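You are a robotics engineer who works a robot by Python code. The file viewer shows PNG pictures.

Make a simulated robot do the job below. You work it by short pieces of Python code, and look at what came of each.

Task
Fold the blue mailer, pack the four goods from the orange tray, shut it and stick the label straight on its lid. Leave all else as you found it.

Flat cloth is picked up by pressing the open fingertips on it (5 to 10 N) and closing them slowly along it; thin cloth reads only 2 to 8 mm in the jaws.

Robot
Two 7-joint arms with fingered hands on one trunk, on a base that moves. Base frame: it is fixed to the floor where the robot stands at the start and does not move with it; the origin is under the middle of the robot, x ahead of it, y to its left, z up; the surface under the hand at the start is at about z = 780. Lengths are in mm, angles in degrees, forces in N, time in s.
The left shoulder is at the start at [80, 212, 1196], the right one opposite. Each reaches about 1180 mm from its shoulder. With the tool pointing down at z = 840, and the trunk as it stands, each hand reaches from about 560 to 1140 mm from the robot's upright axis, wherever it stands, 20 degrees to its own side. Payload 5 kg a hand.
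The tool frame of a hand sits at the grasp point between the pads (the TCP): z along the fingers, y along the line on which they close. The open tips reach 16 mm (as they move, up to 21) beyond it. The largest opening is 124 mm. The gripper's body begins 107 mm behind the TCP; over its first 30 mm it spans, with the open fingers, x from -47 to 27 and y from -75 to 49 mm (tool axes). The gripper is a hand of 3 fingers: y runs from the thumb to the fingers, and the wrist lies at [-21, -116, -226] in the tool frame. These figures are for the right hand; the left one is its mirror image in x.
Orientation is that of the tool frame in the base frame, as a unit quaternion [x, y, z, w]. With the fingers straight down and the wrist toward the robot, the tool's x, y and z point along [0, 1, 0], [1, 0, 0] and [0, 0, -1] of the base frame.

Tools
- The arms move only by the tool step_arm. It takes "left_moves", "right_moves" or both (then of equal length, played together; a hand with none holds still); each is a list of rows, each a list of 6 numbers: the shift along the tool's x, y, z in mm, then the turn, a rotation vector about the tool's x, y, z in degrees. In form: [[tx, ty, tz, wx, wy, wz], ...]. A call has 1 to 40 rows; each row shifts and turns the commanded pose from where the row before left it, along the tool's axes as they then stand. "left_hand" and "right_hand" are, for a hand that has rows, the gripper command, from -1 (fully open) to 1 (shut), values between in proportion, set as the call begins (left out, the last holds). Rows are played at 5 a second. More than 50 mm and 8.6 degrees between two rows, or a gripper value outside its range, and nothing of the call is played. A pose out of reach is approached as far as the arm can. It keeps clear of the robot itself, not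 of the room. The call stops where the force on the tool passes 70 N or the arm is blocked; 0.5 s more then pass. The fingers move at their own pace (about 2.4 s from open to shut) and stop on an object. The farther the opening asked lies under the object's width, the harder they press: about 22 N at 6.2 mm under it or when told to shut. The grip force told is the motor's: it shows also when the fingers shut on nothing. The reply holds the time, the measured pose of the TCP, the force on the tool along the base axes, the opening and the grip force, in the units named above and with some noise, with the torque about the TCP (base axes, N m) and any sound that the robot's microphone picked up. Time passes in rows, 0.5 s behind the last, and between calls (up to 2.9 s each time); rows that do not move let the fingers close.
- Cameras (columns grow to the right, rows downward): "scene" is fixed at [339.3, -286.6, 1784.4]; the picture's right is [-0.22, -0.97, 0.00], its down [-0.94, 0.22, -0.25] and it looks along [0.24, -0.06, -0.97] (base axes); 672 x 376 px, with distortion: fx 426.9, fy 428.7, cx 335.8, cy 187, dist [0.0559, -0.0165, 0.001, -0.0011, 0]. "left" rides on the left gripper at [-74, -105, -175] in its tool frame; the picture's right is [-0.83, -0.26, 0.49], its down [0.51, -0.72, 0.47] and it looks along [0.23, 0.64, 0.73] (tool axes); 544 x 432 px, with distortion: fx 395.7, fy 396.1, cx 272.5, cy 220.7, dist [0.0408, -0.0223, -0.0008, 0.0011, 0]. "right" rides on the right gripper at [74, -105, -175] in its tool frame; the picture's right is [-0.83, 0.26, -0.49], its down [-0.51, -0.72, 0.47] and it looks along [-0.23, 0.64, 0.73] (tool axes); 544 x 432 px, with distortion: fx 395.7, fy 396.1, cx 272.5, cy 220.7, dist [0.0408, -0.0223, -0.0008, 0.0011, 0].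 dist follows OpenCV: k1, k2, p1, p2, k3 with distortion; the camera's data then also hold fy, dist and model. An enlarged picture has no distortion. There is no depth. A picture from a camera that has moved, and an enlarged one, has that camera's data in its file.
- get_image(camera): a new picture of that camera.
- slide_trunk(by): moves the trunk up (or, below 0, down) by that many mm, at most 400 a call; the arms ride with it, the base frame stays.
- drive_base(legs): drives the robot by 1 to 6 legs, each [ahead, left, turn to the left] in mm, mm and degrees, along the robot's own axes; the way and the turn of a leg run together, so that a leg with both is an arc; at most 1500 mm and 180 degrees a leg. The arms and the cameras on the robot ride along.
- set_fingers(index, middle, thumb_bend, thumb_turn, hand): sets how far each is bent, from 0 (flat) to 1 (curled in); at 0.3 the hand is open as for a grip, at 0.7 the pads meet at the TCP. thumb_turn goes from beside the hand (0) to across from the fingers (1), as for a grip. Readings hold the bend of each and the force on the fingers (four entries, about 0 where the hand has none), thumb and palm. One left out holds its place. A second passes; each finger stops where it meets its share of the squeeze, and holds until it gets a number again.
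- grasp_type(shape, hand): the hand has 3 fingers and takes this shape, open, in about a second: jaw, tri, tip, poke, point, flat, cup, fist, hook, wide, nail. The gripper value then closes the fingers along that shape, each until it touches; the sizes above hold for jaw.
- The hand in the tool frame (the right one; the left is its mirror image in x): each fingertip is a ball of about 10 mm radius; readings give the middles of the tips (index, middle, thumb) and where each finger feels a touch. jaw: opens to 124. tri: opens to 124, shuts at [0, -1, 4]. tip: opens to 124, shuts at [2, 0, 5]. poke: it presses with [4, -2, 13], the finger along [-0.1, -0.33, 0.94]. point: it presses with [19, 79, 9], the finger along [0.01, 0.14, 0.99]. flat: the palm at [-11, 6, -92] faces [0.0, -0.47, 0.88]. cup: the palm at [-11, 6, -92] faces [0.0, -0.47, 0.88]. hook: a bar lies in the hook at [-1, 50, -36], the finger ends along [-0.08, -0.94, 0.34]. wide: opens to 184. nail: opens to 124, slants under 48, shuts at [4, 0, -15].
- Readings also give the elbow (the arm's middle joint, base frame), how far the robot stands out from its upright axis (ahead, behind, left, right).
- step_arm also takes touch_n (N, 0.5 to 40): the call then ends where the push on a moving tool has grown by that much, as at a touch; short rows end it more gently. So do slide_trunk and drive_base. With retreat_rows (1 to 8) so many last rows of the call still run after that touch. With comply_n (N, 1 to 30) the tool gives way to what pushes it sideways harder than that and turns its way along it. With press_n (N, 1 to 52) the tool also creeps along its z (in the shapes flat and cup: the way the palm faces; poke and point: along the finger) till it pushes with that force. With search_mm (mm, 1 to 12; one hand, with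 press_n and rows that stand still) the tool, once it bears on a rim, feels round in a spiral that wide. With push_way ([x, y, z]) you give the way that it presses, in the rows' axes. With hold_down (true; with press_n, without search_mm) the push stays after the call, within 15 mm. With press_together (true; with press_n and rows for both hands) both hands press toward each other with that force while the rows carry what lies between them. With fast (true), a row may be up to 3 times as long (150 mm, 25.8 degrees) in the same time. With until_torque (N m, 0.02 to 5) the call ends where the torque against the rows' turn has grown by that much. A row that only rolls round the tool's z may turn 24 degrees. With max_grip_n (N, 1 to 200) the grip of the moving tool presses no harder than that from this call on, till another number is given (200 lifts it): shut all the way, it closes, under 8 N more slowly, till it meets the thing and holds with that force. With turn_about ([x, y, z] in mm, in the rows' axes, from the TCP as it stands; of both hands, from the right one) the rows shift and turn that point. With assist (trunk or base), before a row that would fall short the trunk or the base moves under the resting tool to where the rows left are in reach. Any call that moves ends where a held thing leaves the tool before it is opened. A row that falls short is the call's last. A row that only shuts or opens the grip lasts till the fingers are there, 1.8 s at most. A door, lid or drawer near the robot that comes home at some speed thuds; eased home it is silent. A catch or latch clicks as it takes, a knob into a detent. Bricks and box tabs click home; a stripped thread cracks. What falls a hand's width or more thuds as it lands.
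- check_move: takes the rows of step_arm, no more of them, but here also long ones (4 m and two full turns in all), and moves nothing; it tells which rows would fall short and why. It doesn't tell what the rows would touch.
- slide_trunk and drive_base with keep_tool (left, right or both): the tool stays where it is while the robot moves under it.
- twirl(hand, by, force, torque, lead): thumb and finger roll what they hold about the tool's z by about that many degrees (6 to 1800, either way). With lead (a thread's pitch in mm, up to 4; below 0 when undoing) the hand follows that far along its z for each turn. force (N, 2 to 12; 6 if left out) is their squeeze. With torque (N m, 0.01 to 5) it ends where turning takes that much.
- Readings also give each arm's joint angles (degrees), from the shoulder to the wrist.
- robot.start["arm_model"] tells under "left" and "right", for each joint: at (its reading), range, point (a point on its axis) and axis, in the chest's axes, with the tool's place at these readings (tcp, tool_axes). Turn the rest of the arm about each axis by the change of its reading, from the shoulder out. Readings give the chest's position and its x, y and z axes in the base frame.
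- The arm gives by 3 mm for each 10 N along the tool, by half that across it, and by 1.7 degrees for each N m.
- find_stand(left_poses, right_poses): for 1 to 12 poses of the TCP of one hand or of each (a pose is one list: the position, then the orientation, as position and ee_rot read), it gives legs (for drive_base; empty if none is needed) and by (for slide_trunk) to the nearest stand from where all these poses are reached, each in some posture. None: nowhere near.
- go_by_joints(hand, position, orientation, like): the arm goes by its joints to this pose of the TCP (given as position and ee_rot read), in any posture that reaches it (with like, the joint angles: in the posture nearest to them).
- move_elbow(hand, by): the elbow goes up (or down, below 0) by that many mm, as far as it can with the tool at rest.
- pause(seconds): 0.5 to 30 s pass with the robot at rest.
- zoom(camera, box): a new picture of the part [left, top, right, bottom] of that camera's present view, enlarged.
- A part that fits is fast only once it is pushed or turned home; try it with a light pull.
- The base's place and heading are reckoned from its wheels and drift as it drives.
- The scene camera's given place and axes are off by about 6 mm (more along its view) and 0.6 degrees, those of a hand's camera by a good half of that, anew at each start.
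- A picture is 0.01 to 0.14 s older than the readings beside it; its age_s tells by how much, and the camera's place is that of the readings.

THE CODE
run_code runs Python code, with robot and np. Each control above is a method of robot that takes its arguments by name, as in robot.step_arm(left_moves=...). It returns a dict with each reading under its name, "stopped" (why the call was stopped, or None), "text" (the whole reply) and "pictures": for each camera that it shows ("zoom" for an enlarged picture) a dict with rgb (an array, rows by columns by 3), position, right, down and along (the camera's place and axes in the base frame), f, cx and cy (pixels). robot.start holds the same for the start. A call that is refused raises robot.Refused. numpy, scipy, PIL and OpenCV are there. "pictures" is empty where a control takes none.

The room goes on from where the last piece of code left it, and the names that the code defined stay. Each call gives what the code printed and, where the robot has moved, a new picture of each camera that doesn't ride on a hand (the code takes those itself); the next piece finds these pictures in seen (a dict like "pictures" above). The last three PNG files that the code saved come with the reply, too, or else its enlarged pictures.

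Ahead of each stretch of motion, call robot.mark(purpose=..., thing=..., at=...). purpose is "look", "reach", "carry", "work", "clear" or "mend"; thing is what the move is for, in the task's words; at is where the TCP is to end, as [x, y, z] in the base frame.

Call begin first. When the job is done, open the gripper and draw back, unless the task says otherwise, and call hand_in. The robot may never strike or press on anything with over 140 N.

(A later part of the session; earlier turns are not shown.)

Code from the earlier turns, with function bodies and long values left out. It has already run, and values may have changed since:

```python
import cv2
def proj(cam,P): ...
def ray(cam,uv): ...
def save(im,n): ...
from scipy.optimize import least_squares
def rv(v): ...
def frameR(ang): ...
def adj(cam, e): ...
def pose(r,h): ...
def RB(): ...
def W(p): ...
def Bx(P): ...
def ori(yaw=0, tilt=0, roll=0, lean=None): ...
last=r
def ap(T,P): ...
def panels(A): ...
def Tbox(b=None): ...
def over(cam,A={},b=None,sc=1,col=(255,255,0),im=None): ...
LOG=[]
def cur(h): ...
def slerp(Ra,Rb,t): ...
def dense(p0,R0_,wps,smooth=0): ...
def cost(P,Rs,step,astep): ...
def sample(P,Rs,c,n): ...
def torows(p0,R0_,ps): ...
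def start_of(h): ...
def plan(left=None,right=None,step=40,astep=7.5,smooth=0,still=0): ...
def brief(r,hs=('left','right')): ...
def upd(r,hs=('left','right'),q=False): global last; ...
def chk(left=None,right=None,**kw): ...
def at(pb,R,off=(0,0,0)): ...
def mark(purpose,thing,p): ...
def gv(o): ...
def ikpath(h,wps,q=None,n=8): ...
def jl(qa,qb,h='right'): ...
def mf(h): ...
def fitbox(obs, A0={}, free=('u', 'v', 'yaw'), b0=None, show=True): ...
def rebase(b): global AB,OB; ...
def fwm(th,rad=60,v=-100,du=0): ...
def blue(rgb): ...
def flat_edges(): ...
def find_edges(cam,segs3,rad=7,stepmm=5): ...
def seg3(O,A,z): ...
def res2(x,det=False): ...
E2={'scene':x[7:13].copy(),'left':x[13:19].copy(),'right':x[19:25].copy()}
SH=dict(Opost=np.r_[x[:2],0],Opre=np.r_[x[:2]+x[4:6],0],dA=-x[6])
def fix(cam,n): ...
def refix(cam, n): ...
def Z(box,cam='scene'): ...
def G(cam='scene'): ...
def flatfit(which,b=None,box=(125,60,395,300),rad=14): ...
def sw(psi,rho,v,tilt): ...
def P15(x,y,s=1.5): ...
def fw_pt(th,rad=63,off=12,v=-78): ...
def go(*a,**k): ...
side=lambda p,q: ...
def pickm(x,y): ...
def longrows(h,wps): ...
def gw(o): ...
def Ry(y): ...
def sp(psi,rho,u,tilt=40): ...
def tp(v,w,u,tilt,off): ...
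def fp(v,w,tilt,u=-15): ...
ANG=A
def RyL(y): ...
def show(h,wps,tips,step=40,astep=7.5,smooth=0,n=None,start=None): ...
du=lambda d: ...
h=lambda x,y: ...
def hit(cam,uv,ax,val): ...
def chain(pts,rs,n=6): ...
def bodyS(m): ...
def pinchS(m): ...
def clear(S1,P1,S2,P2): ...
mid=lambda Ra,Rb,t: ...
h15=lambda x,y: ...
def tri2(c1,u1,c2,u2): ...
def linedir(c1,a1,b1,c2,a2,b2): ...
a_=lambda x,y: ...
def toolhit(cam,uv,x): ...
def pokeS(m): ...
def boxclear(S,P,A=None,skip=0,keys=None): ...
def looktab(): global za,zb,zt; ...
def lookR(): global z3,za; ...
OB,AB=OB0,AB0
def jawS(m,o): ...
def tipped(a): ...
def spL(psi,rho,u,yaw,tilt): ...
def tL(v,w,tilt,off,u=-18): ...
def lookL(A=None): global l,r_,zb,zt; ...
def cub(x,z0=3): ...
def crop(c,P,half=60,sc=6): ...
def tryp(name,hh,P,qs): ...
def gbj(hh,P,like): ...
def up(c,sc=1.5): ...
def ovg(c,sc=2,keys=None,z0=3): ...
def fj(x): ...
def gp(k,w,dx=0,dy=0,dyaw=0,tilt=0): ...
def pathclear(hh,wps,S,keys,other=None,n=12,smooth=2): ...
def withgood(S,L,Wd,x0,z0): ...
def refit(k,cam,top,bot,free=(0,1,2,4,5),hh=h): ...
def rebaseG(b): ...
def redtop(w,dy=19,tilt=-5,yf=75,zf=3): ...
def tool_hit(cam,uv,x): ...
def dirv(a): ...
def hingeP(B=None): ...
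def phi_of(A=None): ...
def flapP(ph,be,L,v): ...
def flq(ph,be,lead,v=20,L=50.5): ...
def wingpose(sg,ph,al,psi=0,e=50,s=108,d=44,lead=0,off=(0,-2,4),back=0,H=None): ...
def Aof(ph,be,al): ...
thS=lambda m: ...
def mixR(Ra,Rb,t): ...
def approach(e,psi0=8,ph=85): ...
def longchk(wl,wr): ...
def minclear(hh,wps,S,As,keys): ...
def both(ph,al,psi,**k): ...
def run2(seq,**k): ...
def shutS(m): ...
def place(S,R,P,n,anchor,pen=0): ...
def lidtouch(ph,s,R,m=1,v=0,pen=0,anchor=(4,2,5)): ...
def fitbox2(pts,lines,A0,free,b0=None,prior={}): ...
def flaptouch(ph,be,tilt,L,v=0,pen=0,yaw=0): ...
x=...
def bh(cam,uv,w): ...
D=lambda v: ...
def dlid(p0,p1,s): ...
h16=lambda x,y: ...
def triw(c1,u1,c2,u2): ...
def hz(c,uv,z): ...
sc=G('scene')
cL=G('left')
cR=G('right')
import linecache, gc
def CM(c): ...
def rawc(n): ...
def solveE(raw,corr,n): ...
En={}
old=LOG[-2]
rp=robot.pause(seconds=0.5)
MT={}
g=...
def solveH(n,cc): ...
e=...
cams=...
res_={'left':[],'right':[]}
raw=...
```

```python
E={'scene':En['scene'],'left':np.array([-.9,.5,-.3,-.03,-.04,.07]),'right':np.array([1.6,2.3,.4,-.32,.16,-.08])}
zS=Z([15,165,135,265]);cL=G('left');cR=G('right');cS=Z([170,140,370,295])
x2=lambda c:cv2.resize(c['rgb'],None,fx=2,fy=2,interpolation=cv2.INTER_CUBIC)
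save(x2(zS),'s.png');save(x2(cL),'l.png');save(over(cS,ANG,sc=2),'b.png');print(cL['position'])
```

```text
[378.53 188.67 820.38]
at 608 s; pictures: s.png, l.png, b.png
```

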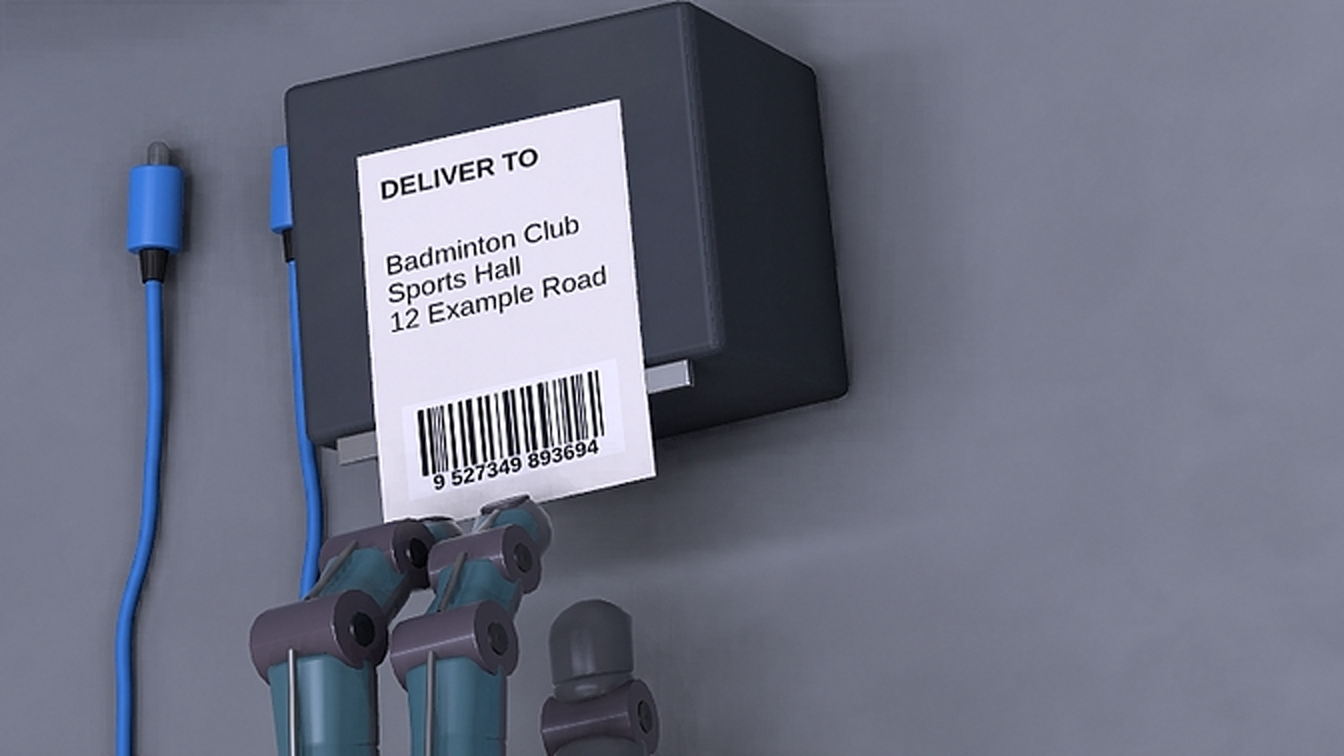

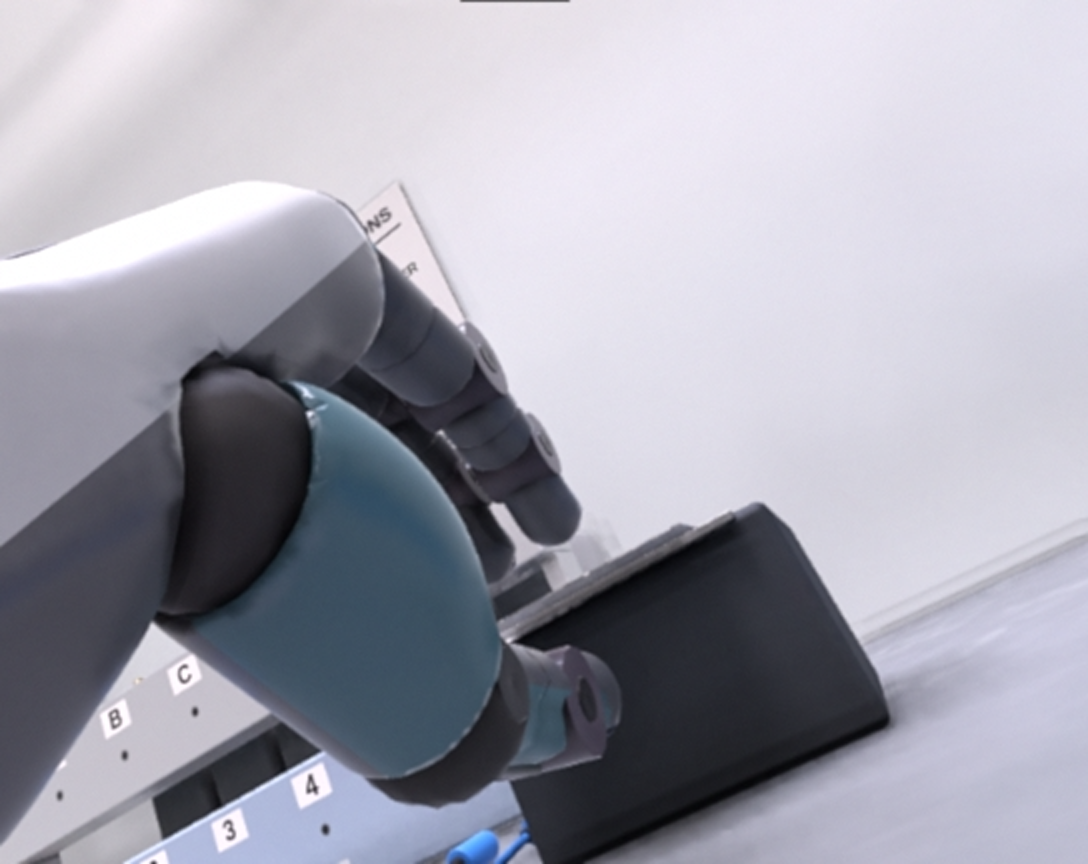

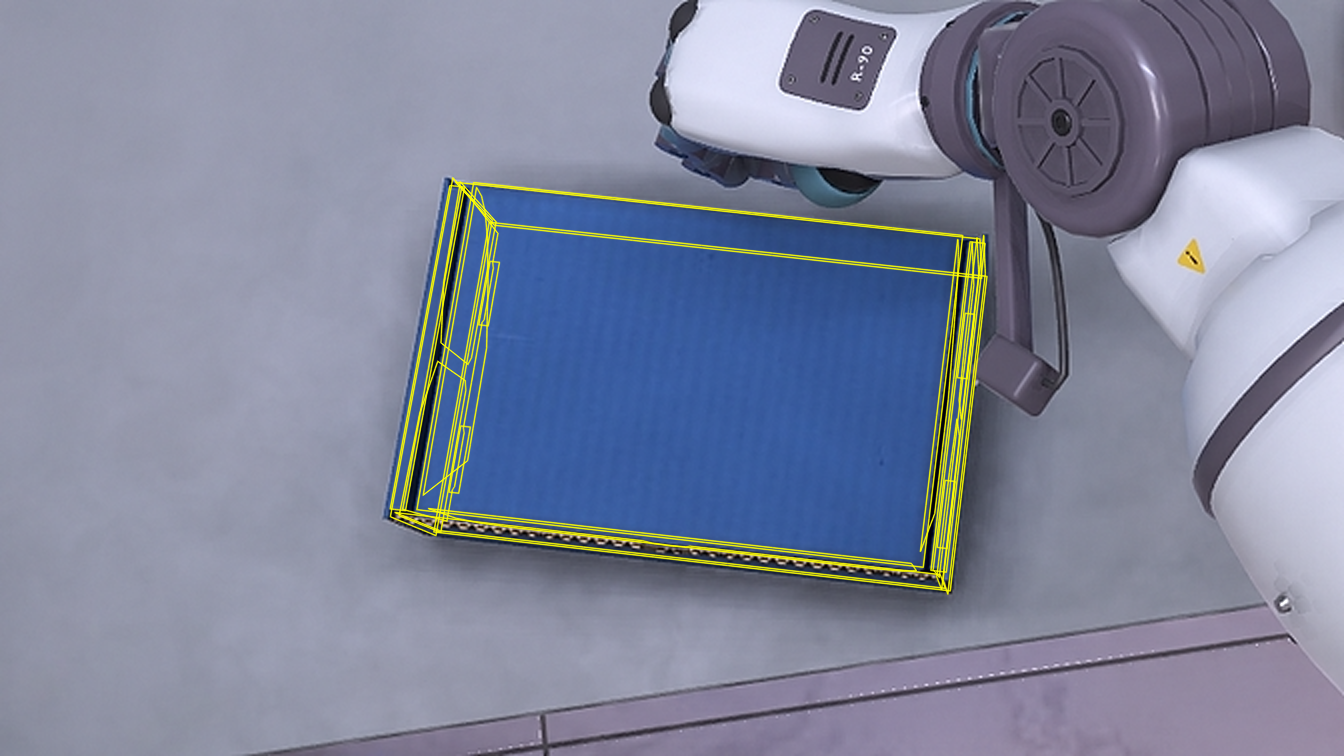

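```python
zL=Z([240,225,400,352],'left');save(x2(zL),'l.png')
zR=Z([60,200,300,390],'right');save(x2(cR),'r.png')
```

```text
at 608 s; pictures: l.png, r.png
```

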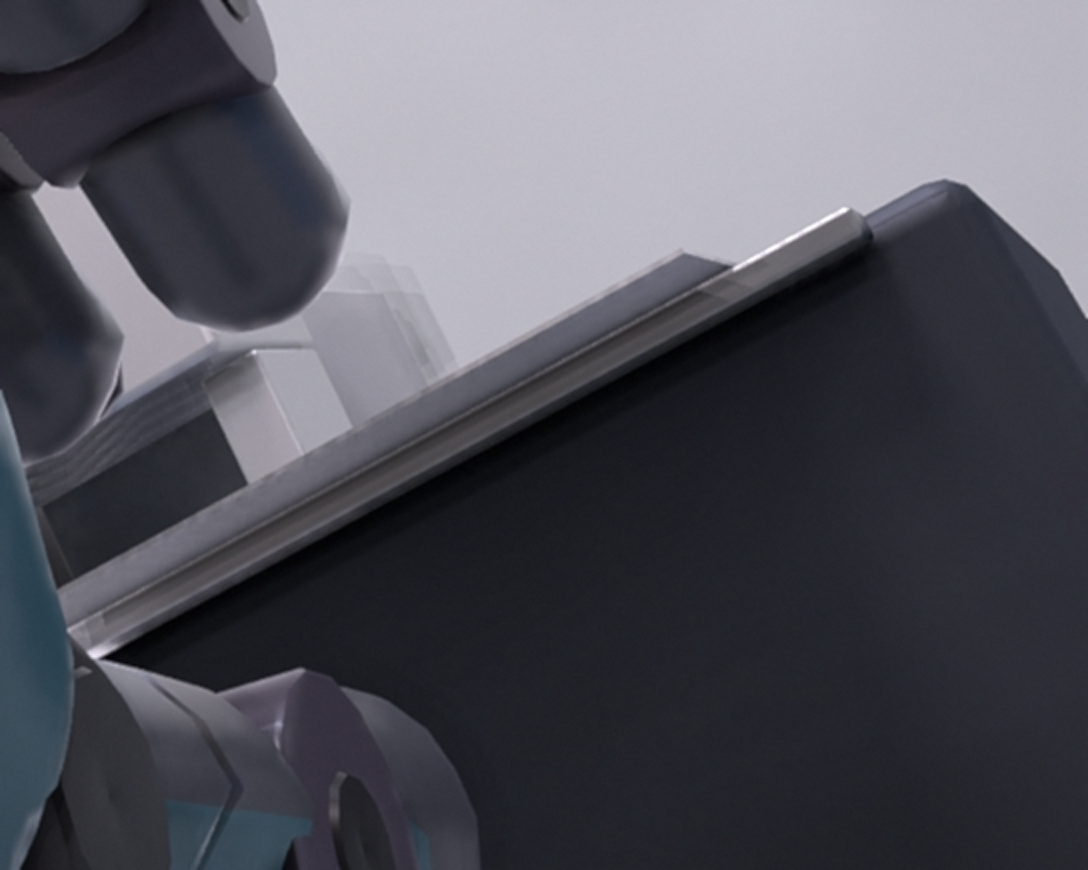

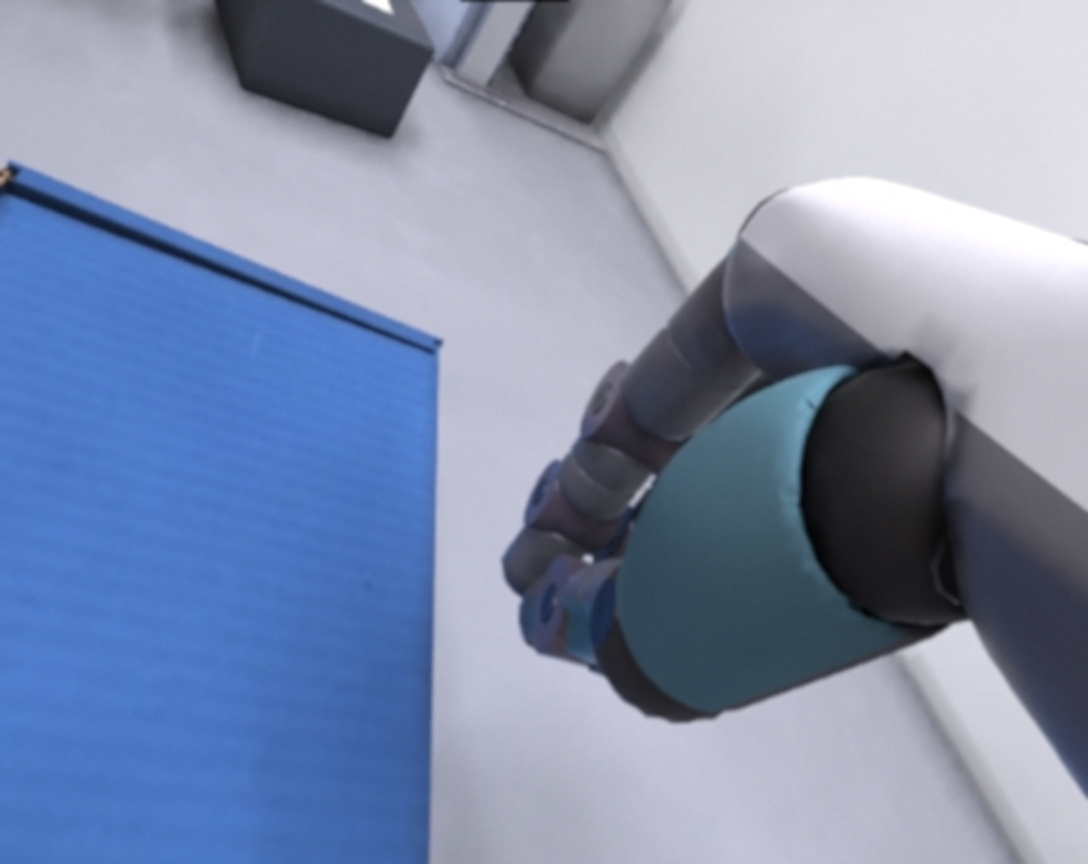

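```python
P1,e=triw(zS,h(655,476),zL,h(682,250));print('NR',P1,e)
print('bar top front right',triw(zS,h(688,384),zL,h(848,207)))
LC=np.array([hz(zS,h(*p),P1[2]) for p in[(357,157),(620,99),(655,476)]]);print(LC,np.linalg.norm(LC[0]-LC[1]),np.linalg.norm(LC[1]-LC[2]))
d=LC[1]-LC[2];print(np.degrees(np.arctan2(d[1],d[0])));print('near edge mid',LC[2]+(LC[0]-LC[1])/2)
p,R=cur('left');print(p,[(p+R@np.array(t)).round(1) for t in last['left_fingertips']])
# where does the scene camera see the fingertips?
im=x2(zS)
for t in last['left_fingertips']:
    uv=(proj(zS,p+R@np.array(t))+.5)*2-.5;cv2.circle(im,(int(uv[0]),int(uv[1])),30,(255,255,0),1)
save(im,'s.png')
```

```text
NR [607.2 223.2 856. ] 1.2
bar top front right (array([631.9, 211.6, 856. ]), np.float64(1.7))
[[721.3 301.9 856. ]
 [721.9 225.3 856. ]
 [607.1 223.9 856. ]] 76.60234983340912 114.80853626799703
0.6986943829834744
near edge mid [606.8 262.2 856. ]
[579.4 259.7 852.3] [array([593.7, 252.1, 874.5]), array([593.6, 274.8, 874.4]), array([573.1, 259.9, 825.9])]
at 608 s; pictures: s.png
```

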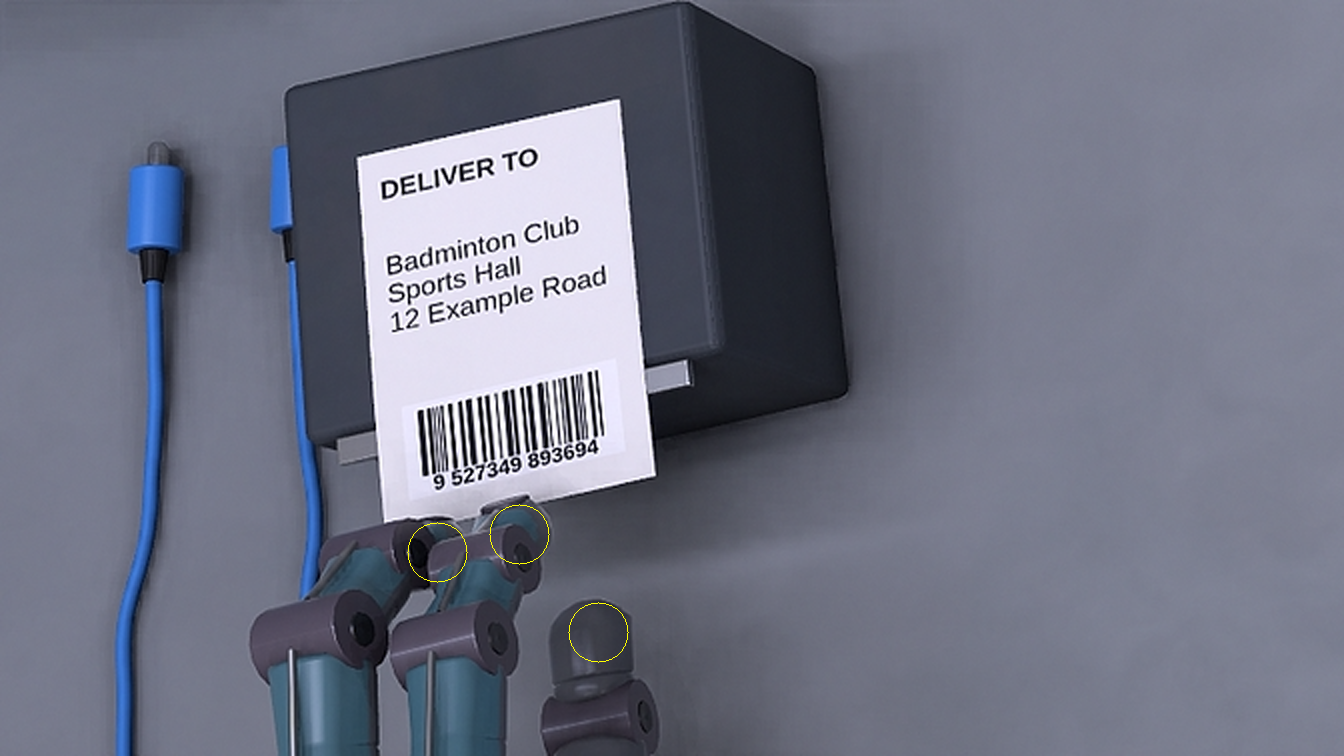

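```python
Rlab=ori(-AB+0.7,68)
Pg=(np.array([619,260.3,857.3]),Rlab)
mark('reach','label',Pg[0])
r=go(left=[(np.array([598,260.5,856.5]),Rlab),Pg],step=12,smooth=6,left_hand=0.72)
print(r['left_position'],r['left_fingertips'])
r=go(left=[Pg],still=5,left_hand=1.0,max_grip_n=7)
print(r['left_position'],r['left_fingertips'])
zS=Z([15,165,135,265]);zL=Z([220,225,400,368],'left')
save(x2(zS),'s.png');save(x2(zL),'l.png')
```

```text
!! left off by [ 1.5  0.9 -1.6], 0.4 deg
t=609.5 stop=None
 L tcp [-68.5 443.5  74.9] F [ 0.5 -0.6 -0.4] open 22.7 grip 0.1 ff [0.1, 0.0, 0.1, 0.0, 0.1, 0.0] tips [[-53.7, 440.5, 94.0], [-61.3, 462.0, 93.4], [-73.1, 441.6, 51.3]]
  left joints allow a turn about the tool's z of: [90.0, -210.0]
[620.7, 260.7, 855.7] [[-7.8, 22.6, 4.9], [15.0, 22.1, 5.1], [-0.1, -23.7, 4.3]]
t=611.2 stop=None
 L tcp [-69.5 442.6  77.6] F [1.2 0.3 1.8] open 0.0 grip 6.4 ff [5.0, 2.5, 0.0, 0.0, 4.6, 0.1] tips [[-59.1, 437.5, 84.3], [-67.0, 458.9, 84.7], [-70.3, 442.5, 68.2]]
  left_mean force: [0.33, -0.14, 1.01]
  left_touch: [[-9.1, 1.0, 6.9], [15.3, 1.8, 7.0], [0.7, -0.7, 1.3]]
  right_mean force: [0.17, -0.06, -0.15]
  left joints allow a turn about the tool's z of: [90.0, -210.0]
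[619.5, 260.2, 858.5] [[-8.3, 9.2, 5.0], [14.5, 9.4, 4.8], [0.2, -9.1, 2.8]]
at 611 s; pictures: scene, s.png, l.png
```

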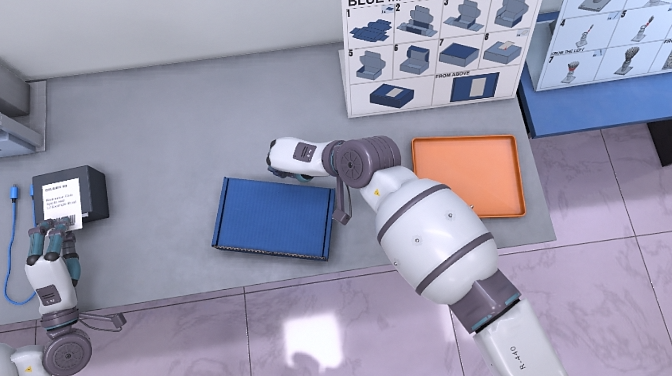

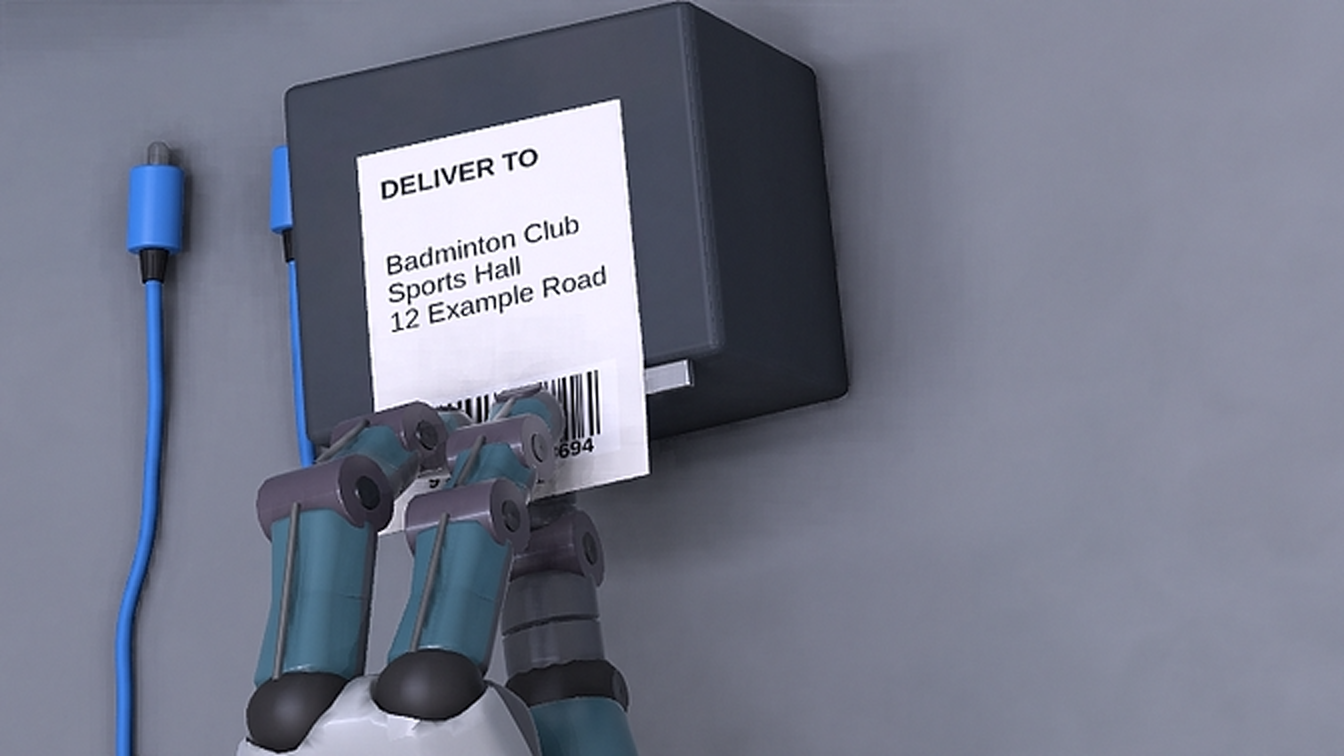

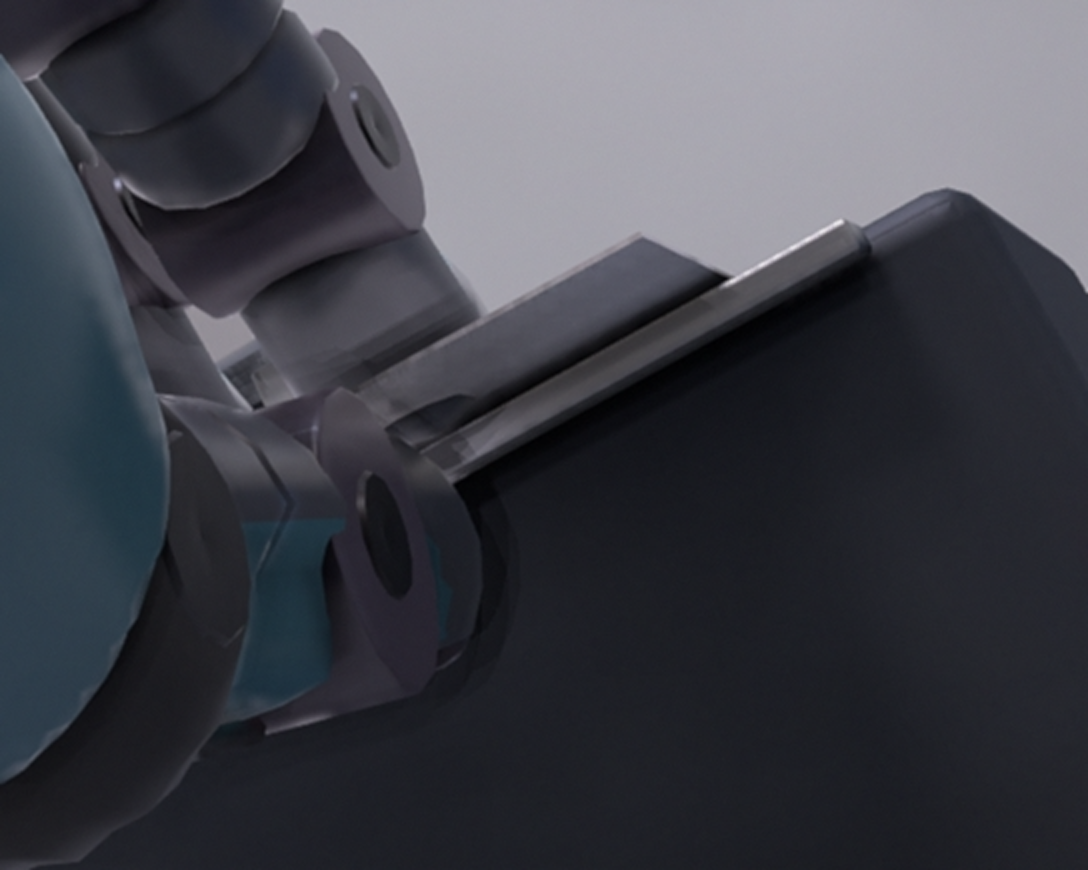

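```python
Pu=(Pg[0]+[-2,0,26],Rlab)
mark('carry','label',Pu[0])
r=go(left=[Pu],step=5,touch_n=6)
print(r['left_position'],r['left_fingertips'],r['left_contact_force'])
zS=Z([5,165,125,265]);zL=Z([220,225,400,368],'left');cL=G('left')
save(x2(zS),'s.png');save(x2(cL),'l.png')
```

```text
t=612.9 stop=None
 L tcp [-71.  440.8 103.2] F [ 0.  -0.3  0.5] open 0.0 grip 7.1 ff [3.4, 2.0, 0.1, 0.0, 5.9, 0.1] tips [[-60.9, 434.4, 108.2], [-68.4, 457.1, 110.2], [-71.8, 440.7, 93.8]]
  left_touch: [[-9.0, -0.3, 4.7], [12.2, 1.9, 4.7], [-0.9, -0.1, 4.1]]
  left joints allow a turn about the tool's z of: [90.0, -210.0]
[617.5, 259.0, 884.1] [[-9.4, 7.4, 4.9], [14.5, 9.4, 4.8], [0.2, -9.1, 2.8]] [-0.1, -0.3, 0.5]
at 613 s; pictures: scene, s.png, l.png
```

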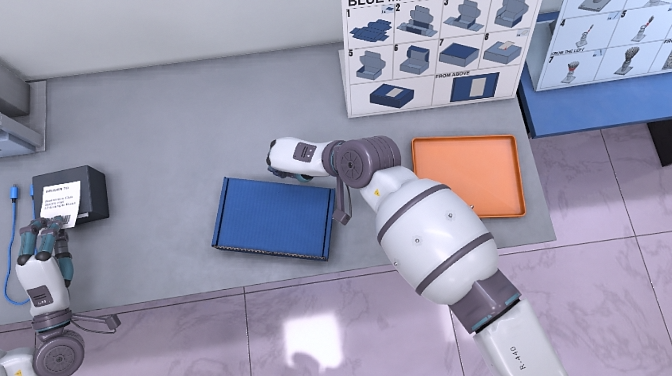

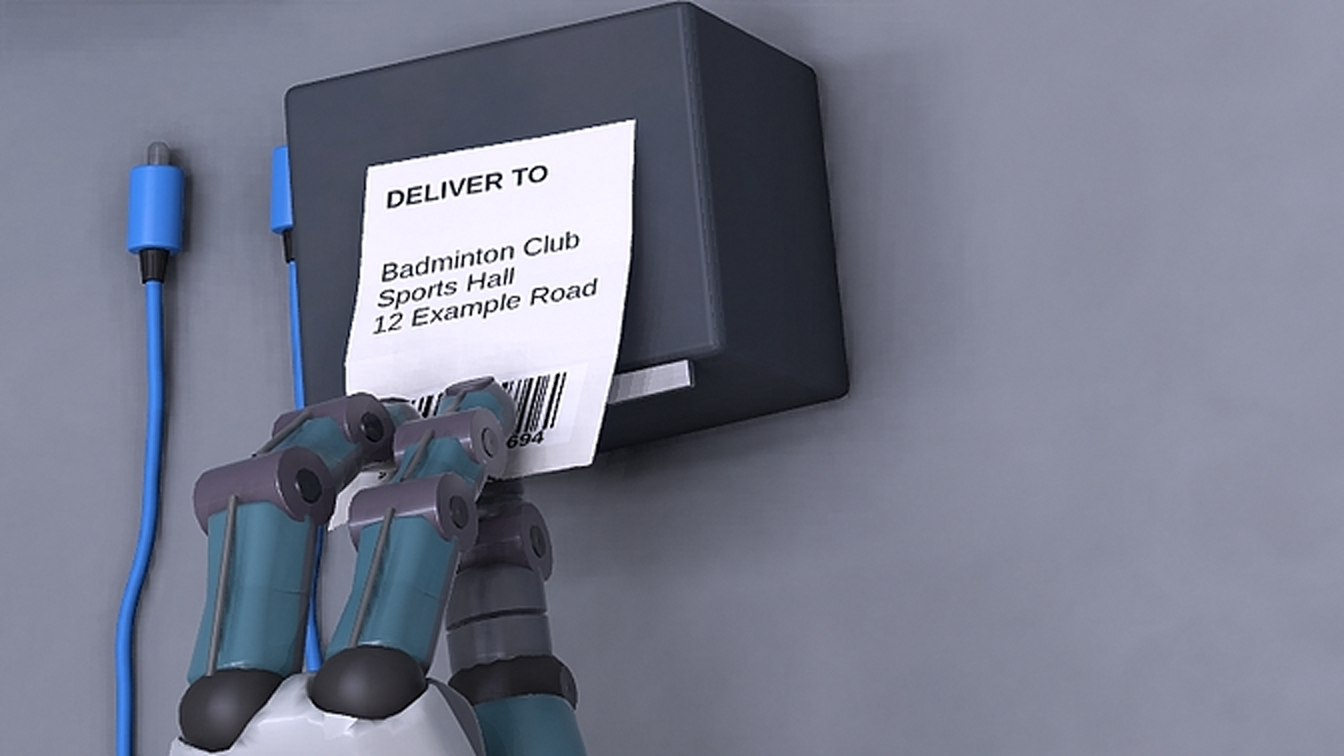

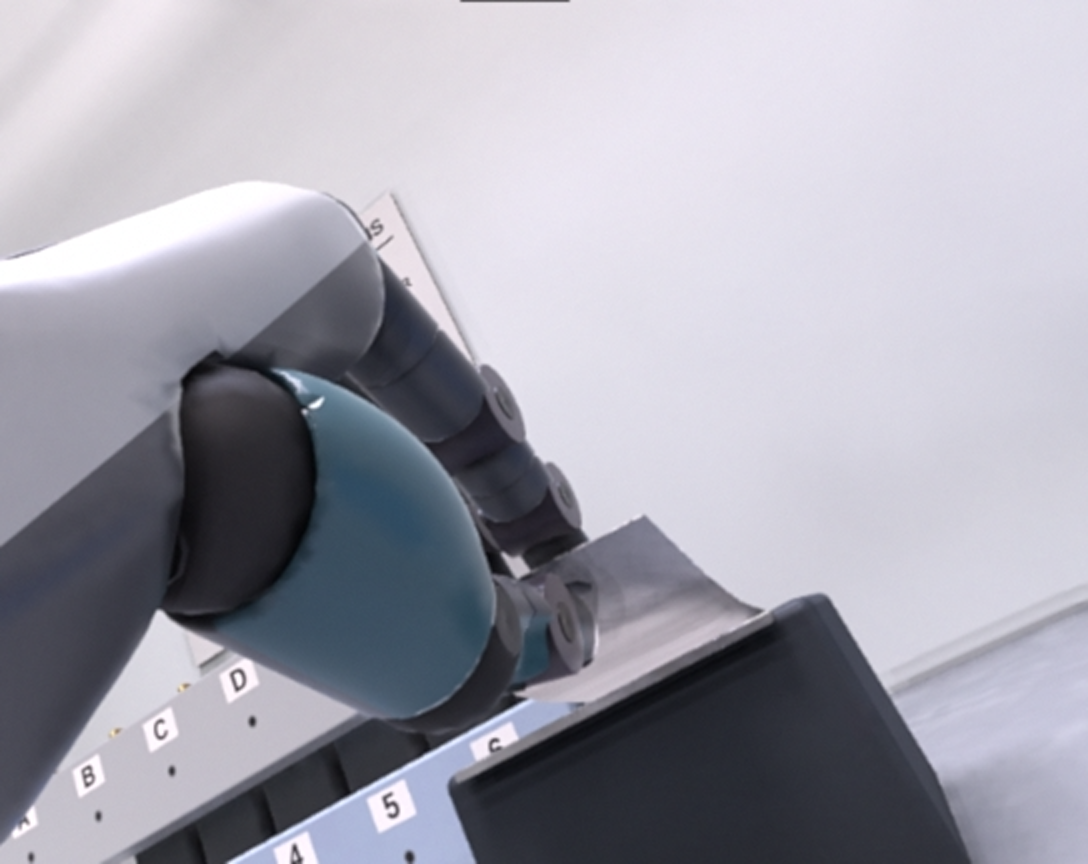

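```python
Rl=ori(0,68)
Pab=(W([-58,-22,180]),Rl)
wl=[(np.array([612,252,935.]),Rlab),(np.array([590,190,962.]),mid(Rlab,Rl,.2)),Pab]
rows,_=plan(wl,None,step=30,astep=7.5,smooth=25);t=robot.check_move(left_moves=rows['left'])['text'];print(len(rows['left']),t)
if 'short' not in t:
    mark('carry','label',Pab[0])
    r=go(left=wl,step=30,smooth=25)
    print(r['left_fingertips'],r['left_joint angles'])
    cS=Z([170,140,370,295]);cL=G('left');cR=G('right')
    save(x2(cS),'s.png');save(x2(cL),'l.png');save(x2(cR),'r.png')
```

```text
17 every row is in reach
left fingertips at the last pose, as now bent (base frame): [[483.0, -195.0, 965.0], [492.0, -172.0, 967.0], [479.0, -184.0, 951.0]]
t=616.8 stop=None
 L tcp [-58.2 -22.6 180. ] F [0.5 0.8 0. ] open 0.0 grip 6.8 ff [3.6, 2.1, 0.0, 0.1, 5.8, 0.1] tips [[-50.8, -32.0, 185.1], [-50.2, -8.1, 187.1], [-58.9, -22.4, 170.6]]
  left_touch: [[-9.3, -0.1, 4.9], [12.2, 0.9, 4.0], [-0.6, 0.3, 3.6]]
  left joints allow a turn about the tool's z of: [190.0, -150.0]
[[-9.4, 7.4, 4.9], [14.5, 9.4, 4.8], [0.2, -9.1, 2.8]] [83.5, 27.9, -89.3, 122.3, -51.8, -94.2, 85.4]
at 617 s; pictures: scene, s.png, l.png, r.png
```

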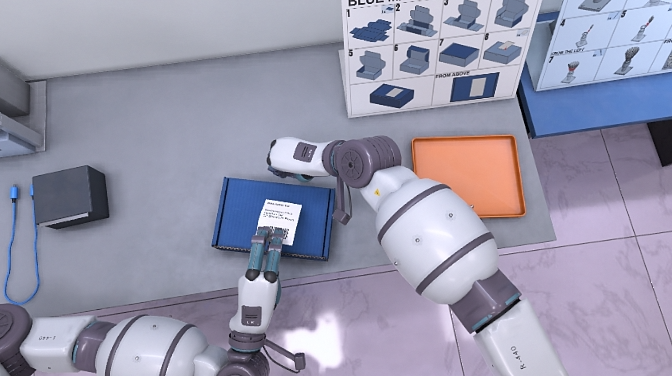

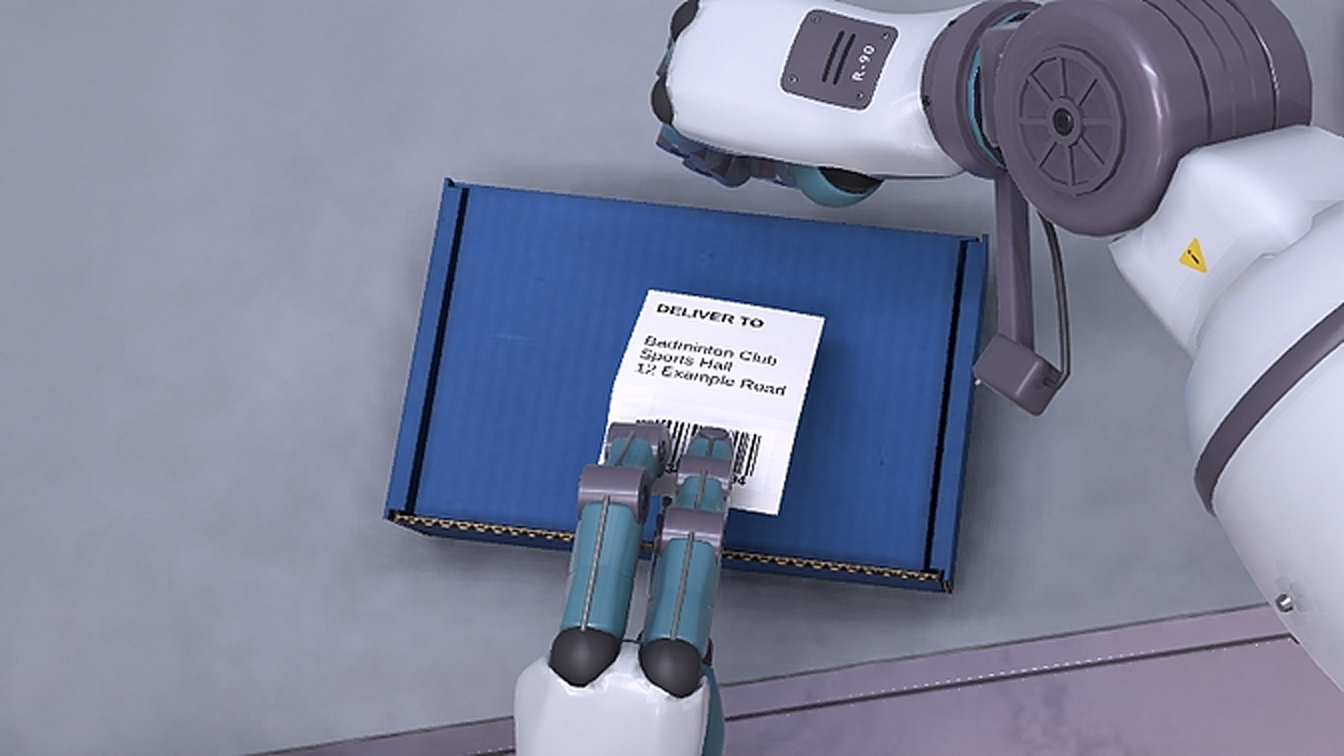

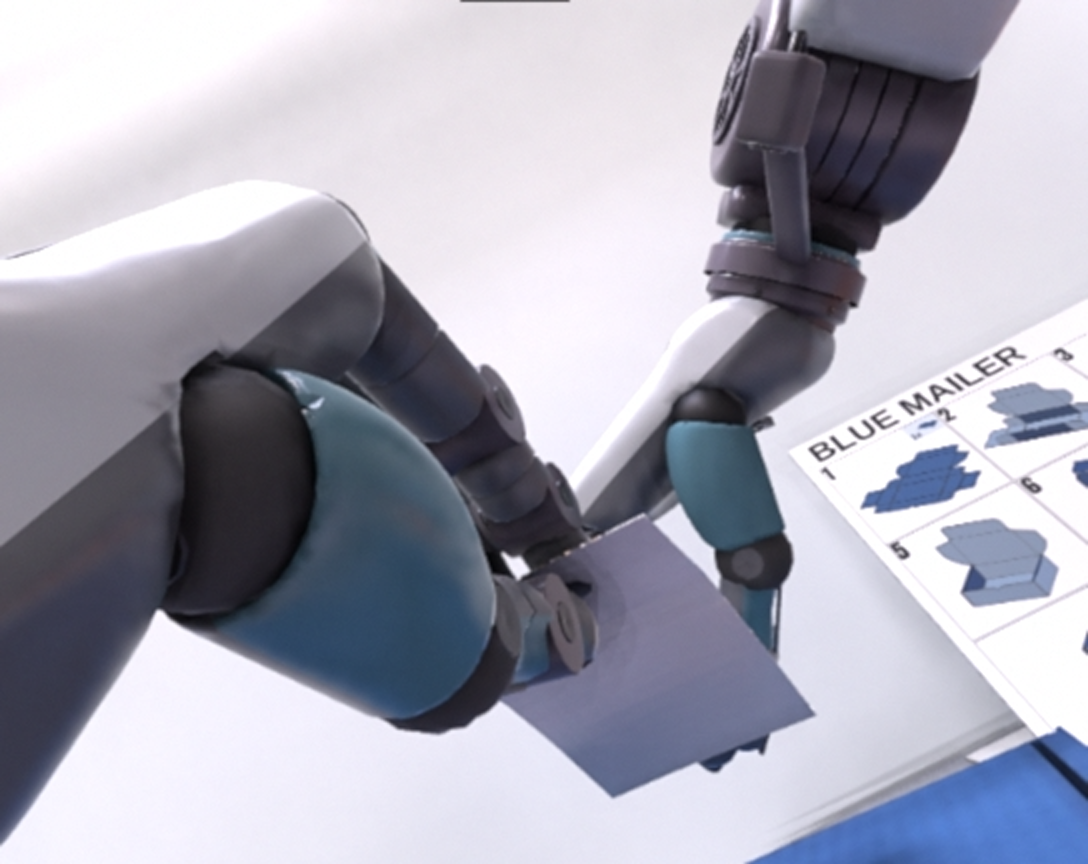

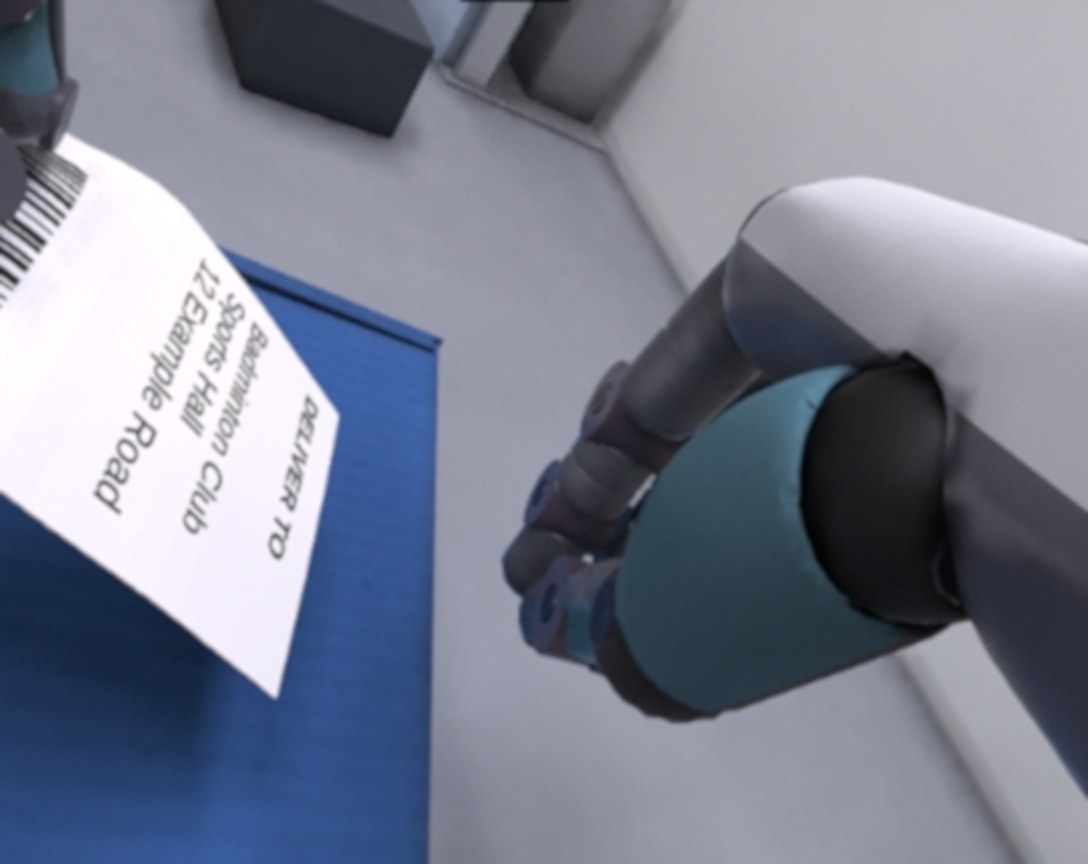

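```python
def triN(obs):
    A_=np.zeros((3,3));b_=np.zeros(3)
    for c,uv in obs:
        d=ray(c,np.array(uv,float));d=d/np.linalg.norm(d);M=np.eye(3)-np.outer(d,d);A_+=M;b_+=M@c['position']
    P=np.linalg.solve(A_,b_);res=[round(float(np.linalg.norm(np.cross(P-c['position'],ray(c,np.array(uv,float))/np.linalg.norm(ray(c,np.array(uv,float)))))),1) for c,uv in obs]
    return Bx(P),res
FL,e1=triN([(cS,h(649,290)),(cL,h(612,797)),(cR,h(340,416))]);FR,e2=triN([(cS,h(826,317)),(cL,h(816,714)),(cR,h(277,698))]);NR,e3=triN([(cS,h(779,514)),(cL,h(645,516))])
print(FL,e1,FR,e2,NR,e3);d=FL-FR;print(np.linalg.norm(d),np.linalg.norm(FR-NR),'yaw',np.degrees(np.arctan2(-d[0],d[1])),'roll',np.degrees(np.arcsin(d[2]/np.linalg.norm(d))))
for ob in([(cS,h(649,290)),(cL,h(612,797))],[(cS,h(826,317)),(cL,h(816,714))],[(cS,h(649,290)),(cR,h(340,416))],[(cS,h(826,317)),(cR,h(277,698))]): print(triN(ob))
# box edges as seen in the scene now
Cn={k:hit(cS,h(*p),2,w) for k,p,w in[('BL',(446,178),78.5),('BR',(988,235),78.5),('FL',(385,516),78.5),('FR',(951,579),78.5)]};print(Cn)
for a,b_ in(('BR','BL'),('FR','FL')): d_=Cn[b_]-Cn[a];print(np.degrees(np.arctan2(-d_[0],d_[1])))
for a,b_ in(('FL','BL'),('FR','BR')): d_=Cn[b_]-Cn[a];print(np.degrees(np.arctan2(d_[1],d_[0])))
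zS=Z([245,190,315,260]);save(x2(zS),'s.png')
```

```text
[ 28.1   16.73 120.58] [1.5, 1.7, 2.0] [ 25.34 -60.47 116.96] [1.2, 2.1, 2.0] [-69.21 -58.98 182.69] [1.4, 1.4]
77.3318096661884 115.1621247304677 yaw -2.052922377800698 roll 2.6826672432498575
(array([ 26.27,  16.71, 121.35]), [0.9, 0.9])
(array([ 23.9 , -59.86, 117.69]), [1.2, 1.2])
(array([ 28.4 ,  16.05, 119.98]), [1.5, 1.5])
(array([ 25.95, -60.77, 114.26]), [1.2, 1.2])
{'BL': array([ 77.1, 124.9,  78.5]), 'BR': array([  77.8, -124.7,   78.5]), 'FL': array([-78.2, 124.2,  78.5]), 'FR': array([ -77.5, -126.2,   78.5])}
0.16068485781396688
0.16017149034012365
0.25825353540371354
0.5533869725035376
at 617 s; pictures: s.png
```

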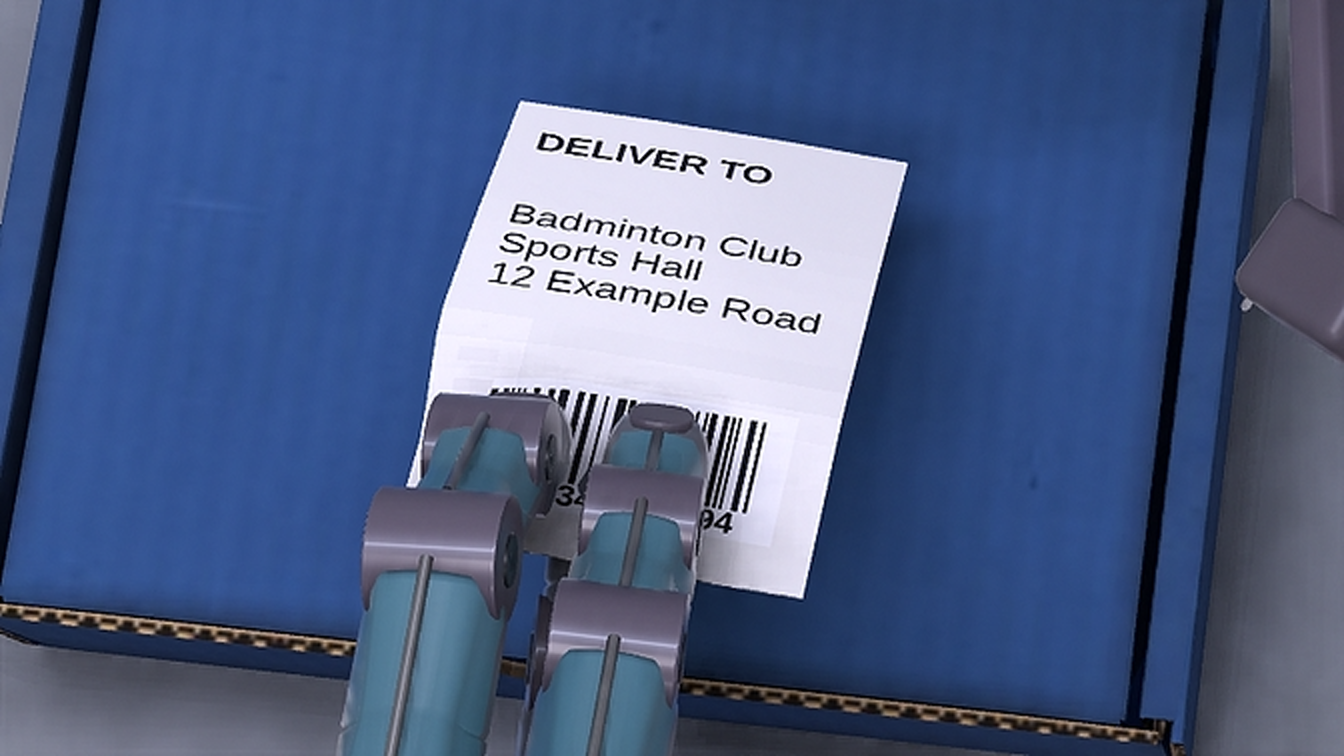

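```python
def lidw(u): return 78.2-(77-u)*np.tan(np.radians(1.8))
FLm=np.array([27.6,16.5,120.6]);FRm=np.array([25.0,-60.3,116.6]);e=(FLm-FRm)/np.linalg.norm(FLm-FRm);tgt=np.array([-np.sin(np.radians(.25)),np.cos(np.radians(.25)),0])
ax=np.cross(e,tgt);Rc=rv(ax/np.linalg.norm(ax)*np.degrees(np.arcsin(np.linalg.norm(ax))));print(np.degrees(ax).round(2))
p,R=cur('left');pb=Bx(p);rel=Rc@((FLm+FRm)/2-pb);print(rel)
Rlay=RB()@Rc@RB().T@R
Pnear=(W(np.array([56,-20,lidw(57)+9])-rel),Rlay);print(Bx(Pnear[0]))
wl=[(W((pb+Bx(Pnear[0]))/2+[4,0,4]),mid(R,Rlay,.7)),Pnear]
mark('carry','label',Pnear[0])
r=go(left=wl,step=12,smooth=8,still=1)
cS=Z([225,170,325,270]);cL=G('left');cR=G('right')
save(x2(cS),'s.png');save(x2(cL),'l.png');save(x2(cR),'r.png')
```

```text
[-2.98 -0.01  2.19]
[ 84.44   0.73 -61.47]
[-28.44 -20.73 148.04]
  !! left off by [ 2.1 -0.  -1.1], 0.4 deg
t=618.0 stop=None
 L tcp [-26.3 -20.7 146.9] F [ 0.  -0.3  0.5] open 0.0 grip 7.4 ff [3.6, 2.2, 0.1, 0.0, 5.8, 0.0] tips [[-18.6, -29.6, 152.5], [-19.1, -5.6, 153.3], [-27.0, -21.0, 137.5]]
  left_touch: [[-8.1, 0.0, 5.2], [13.2, 1.7, 4.2], [-1.7, 0.2, 4.1]]
  left joints allow a turn about the tool's z of: [310.0, -150.0]
at 618 s; pictures: scene, s.png, l.png, r.png
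```

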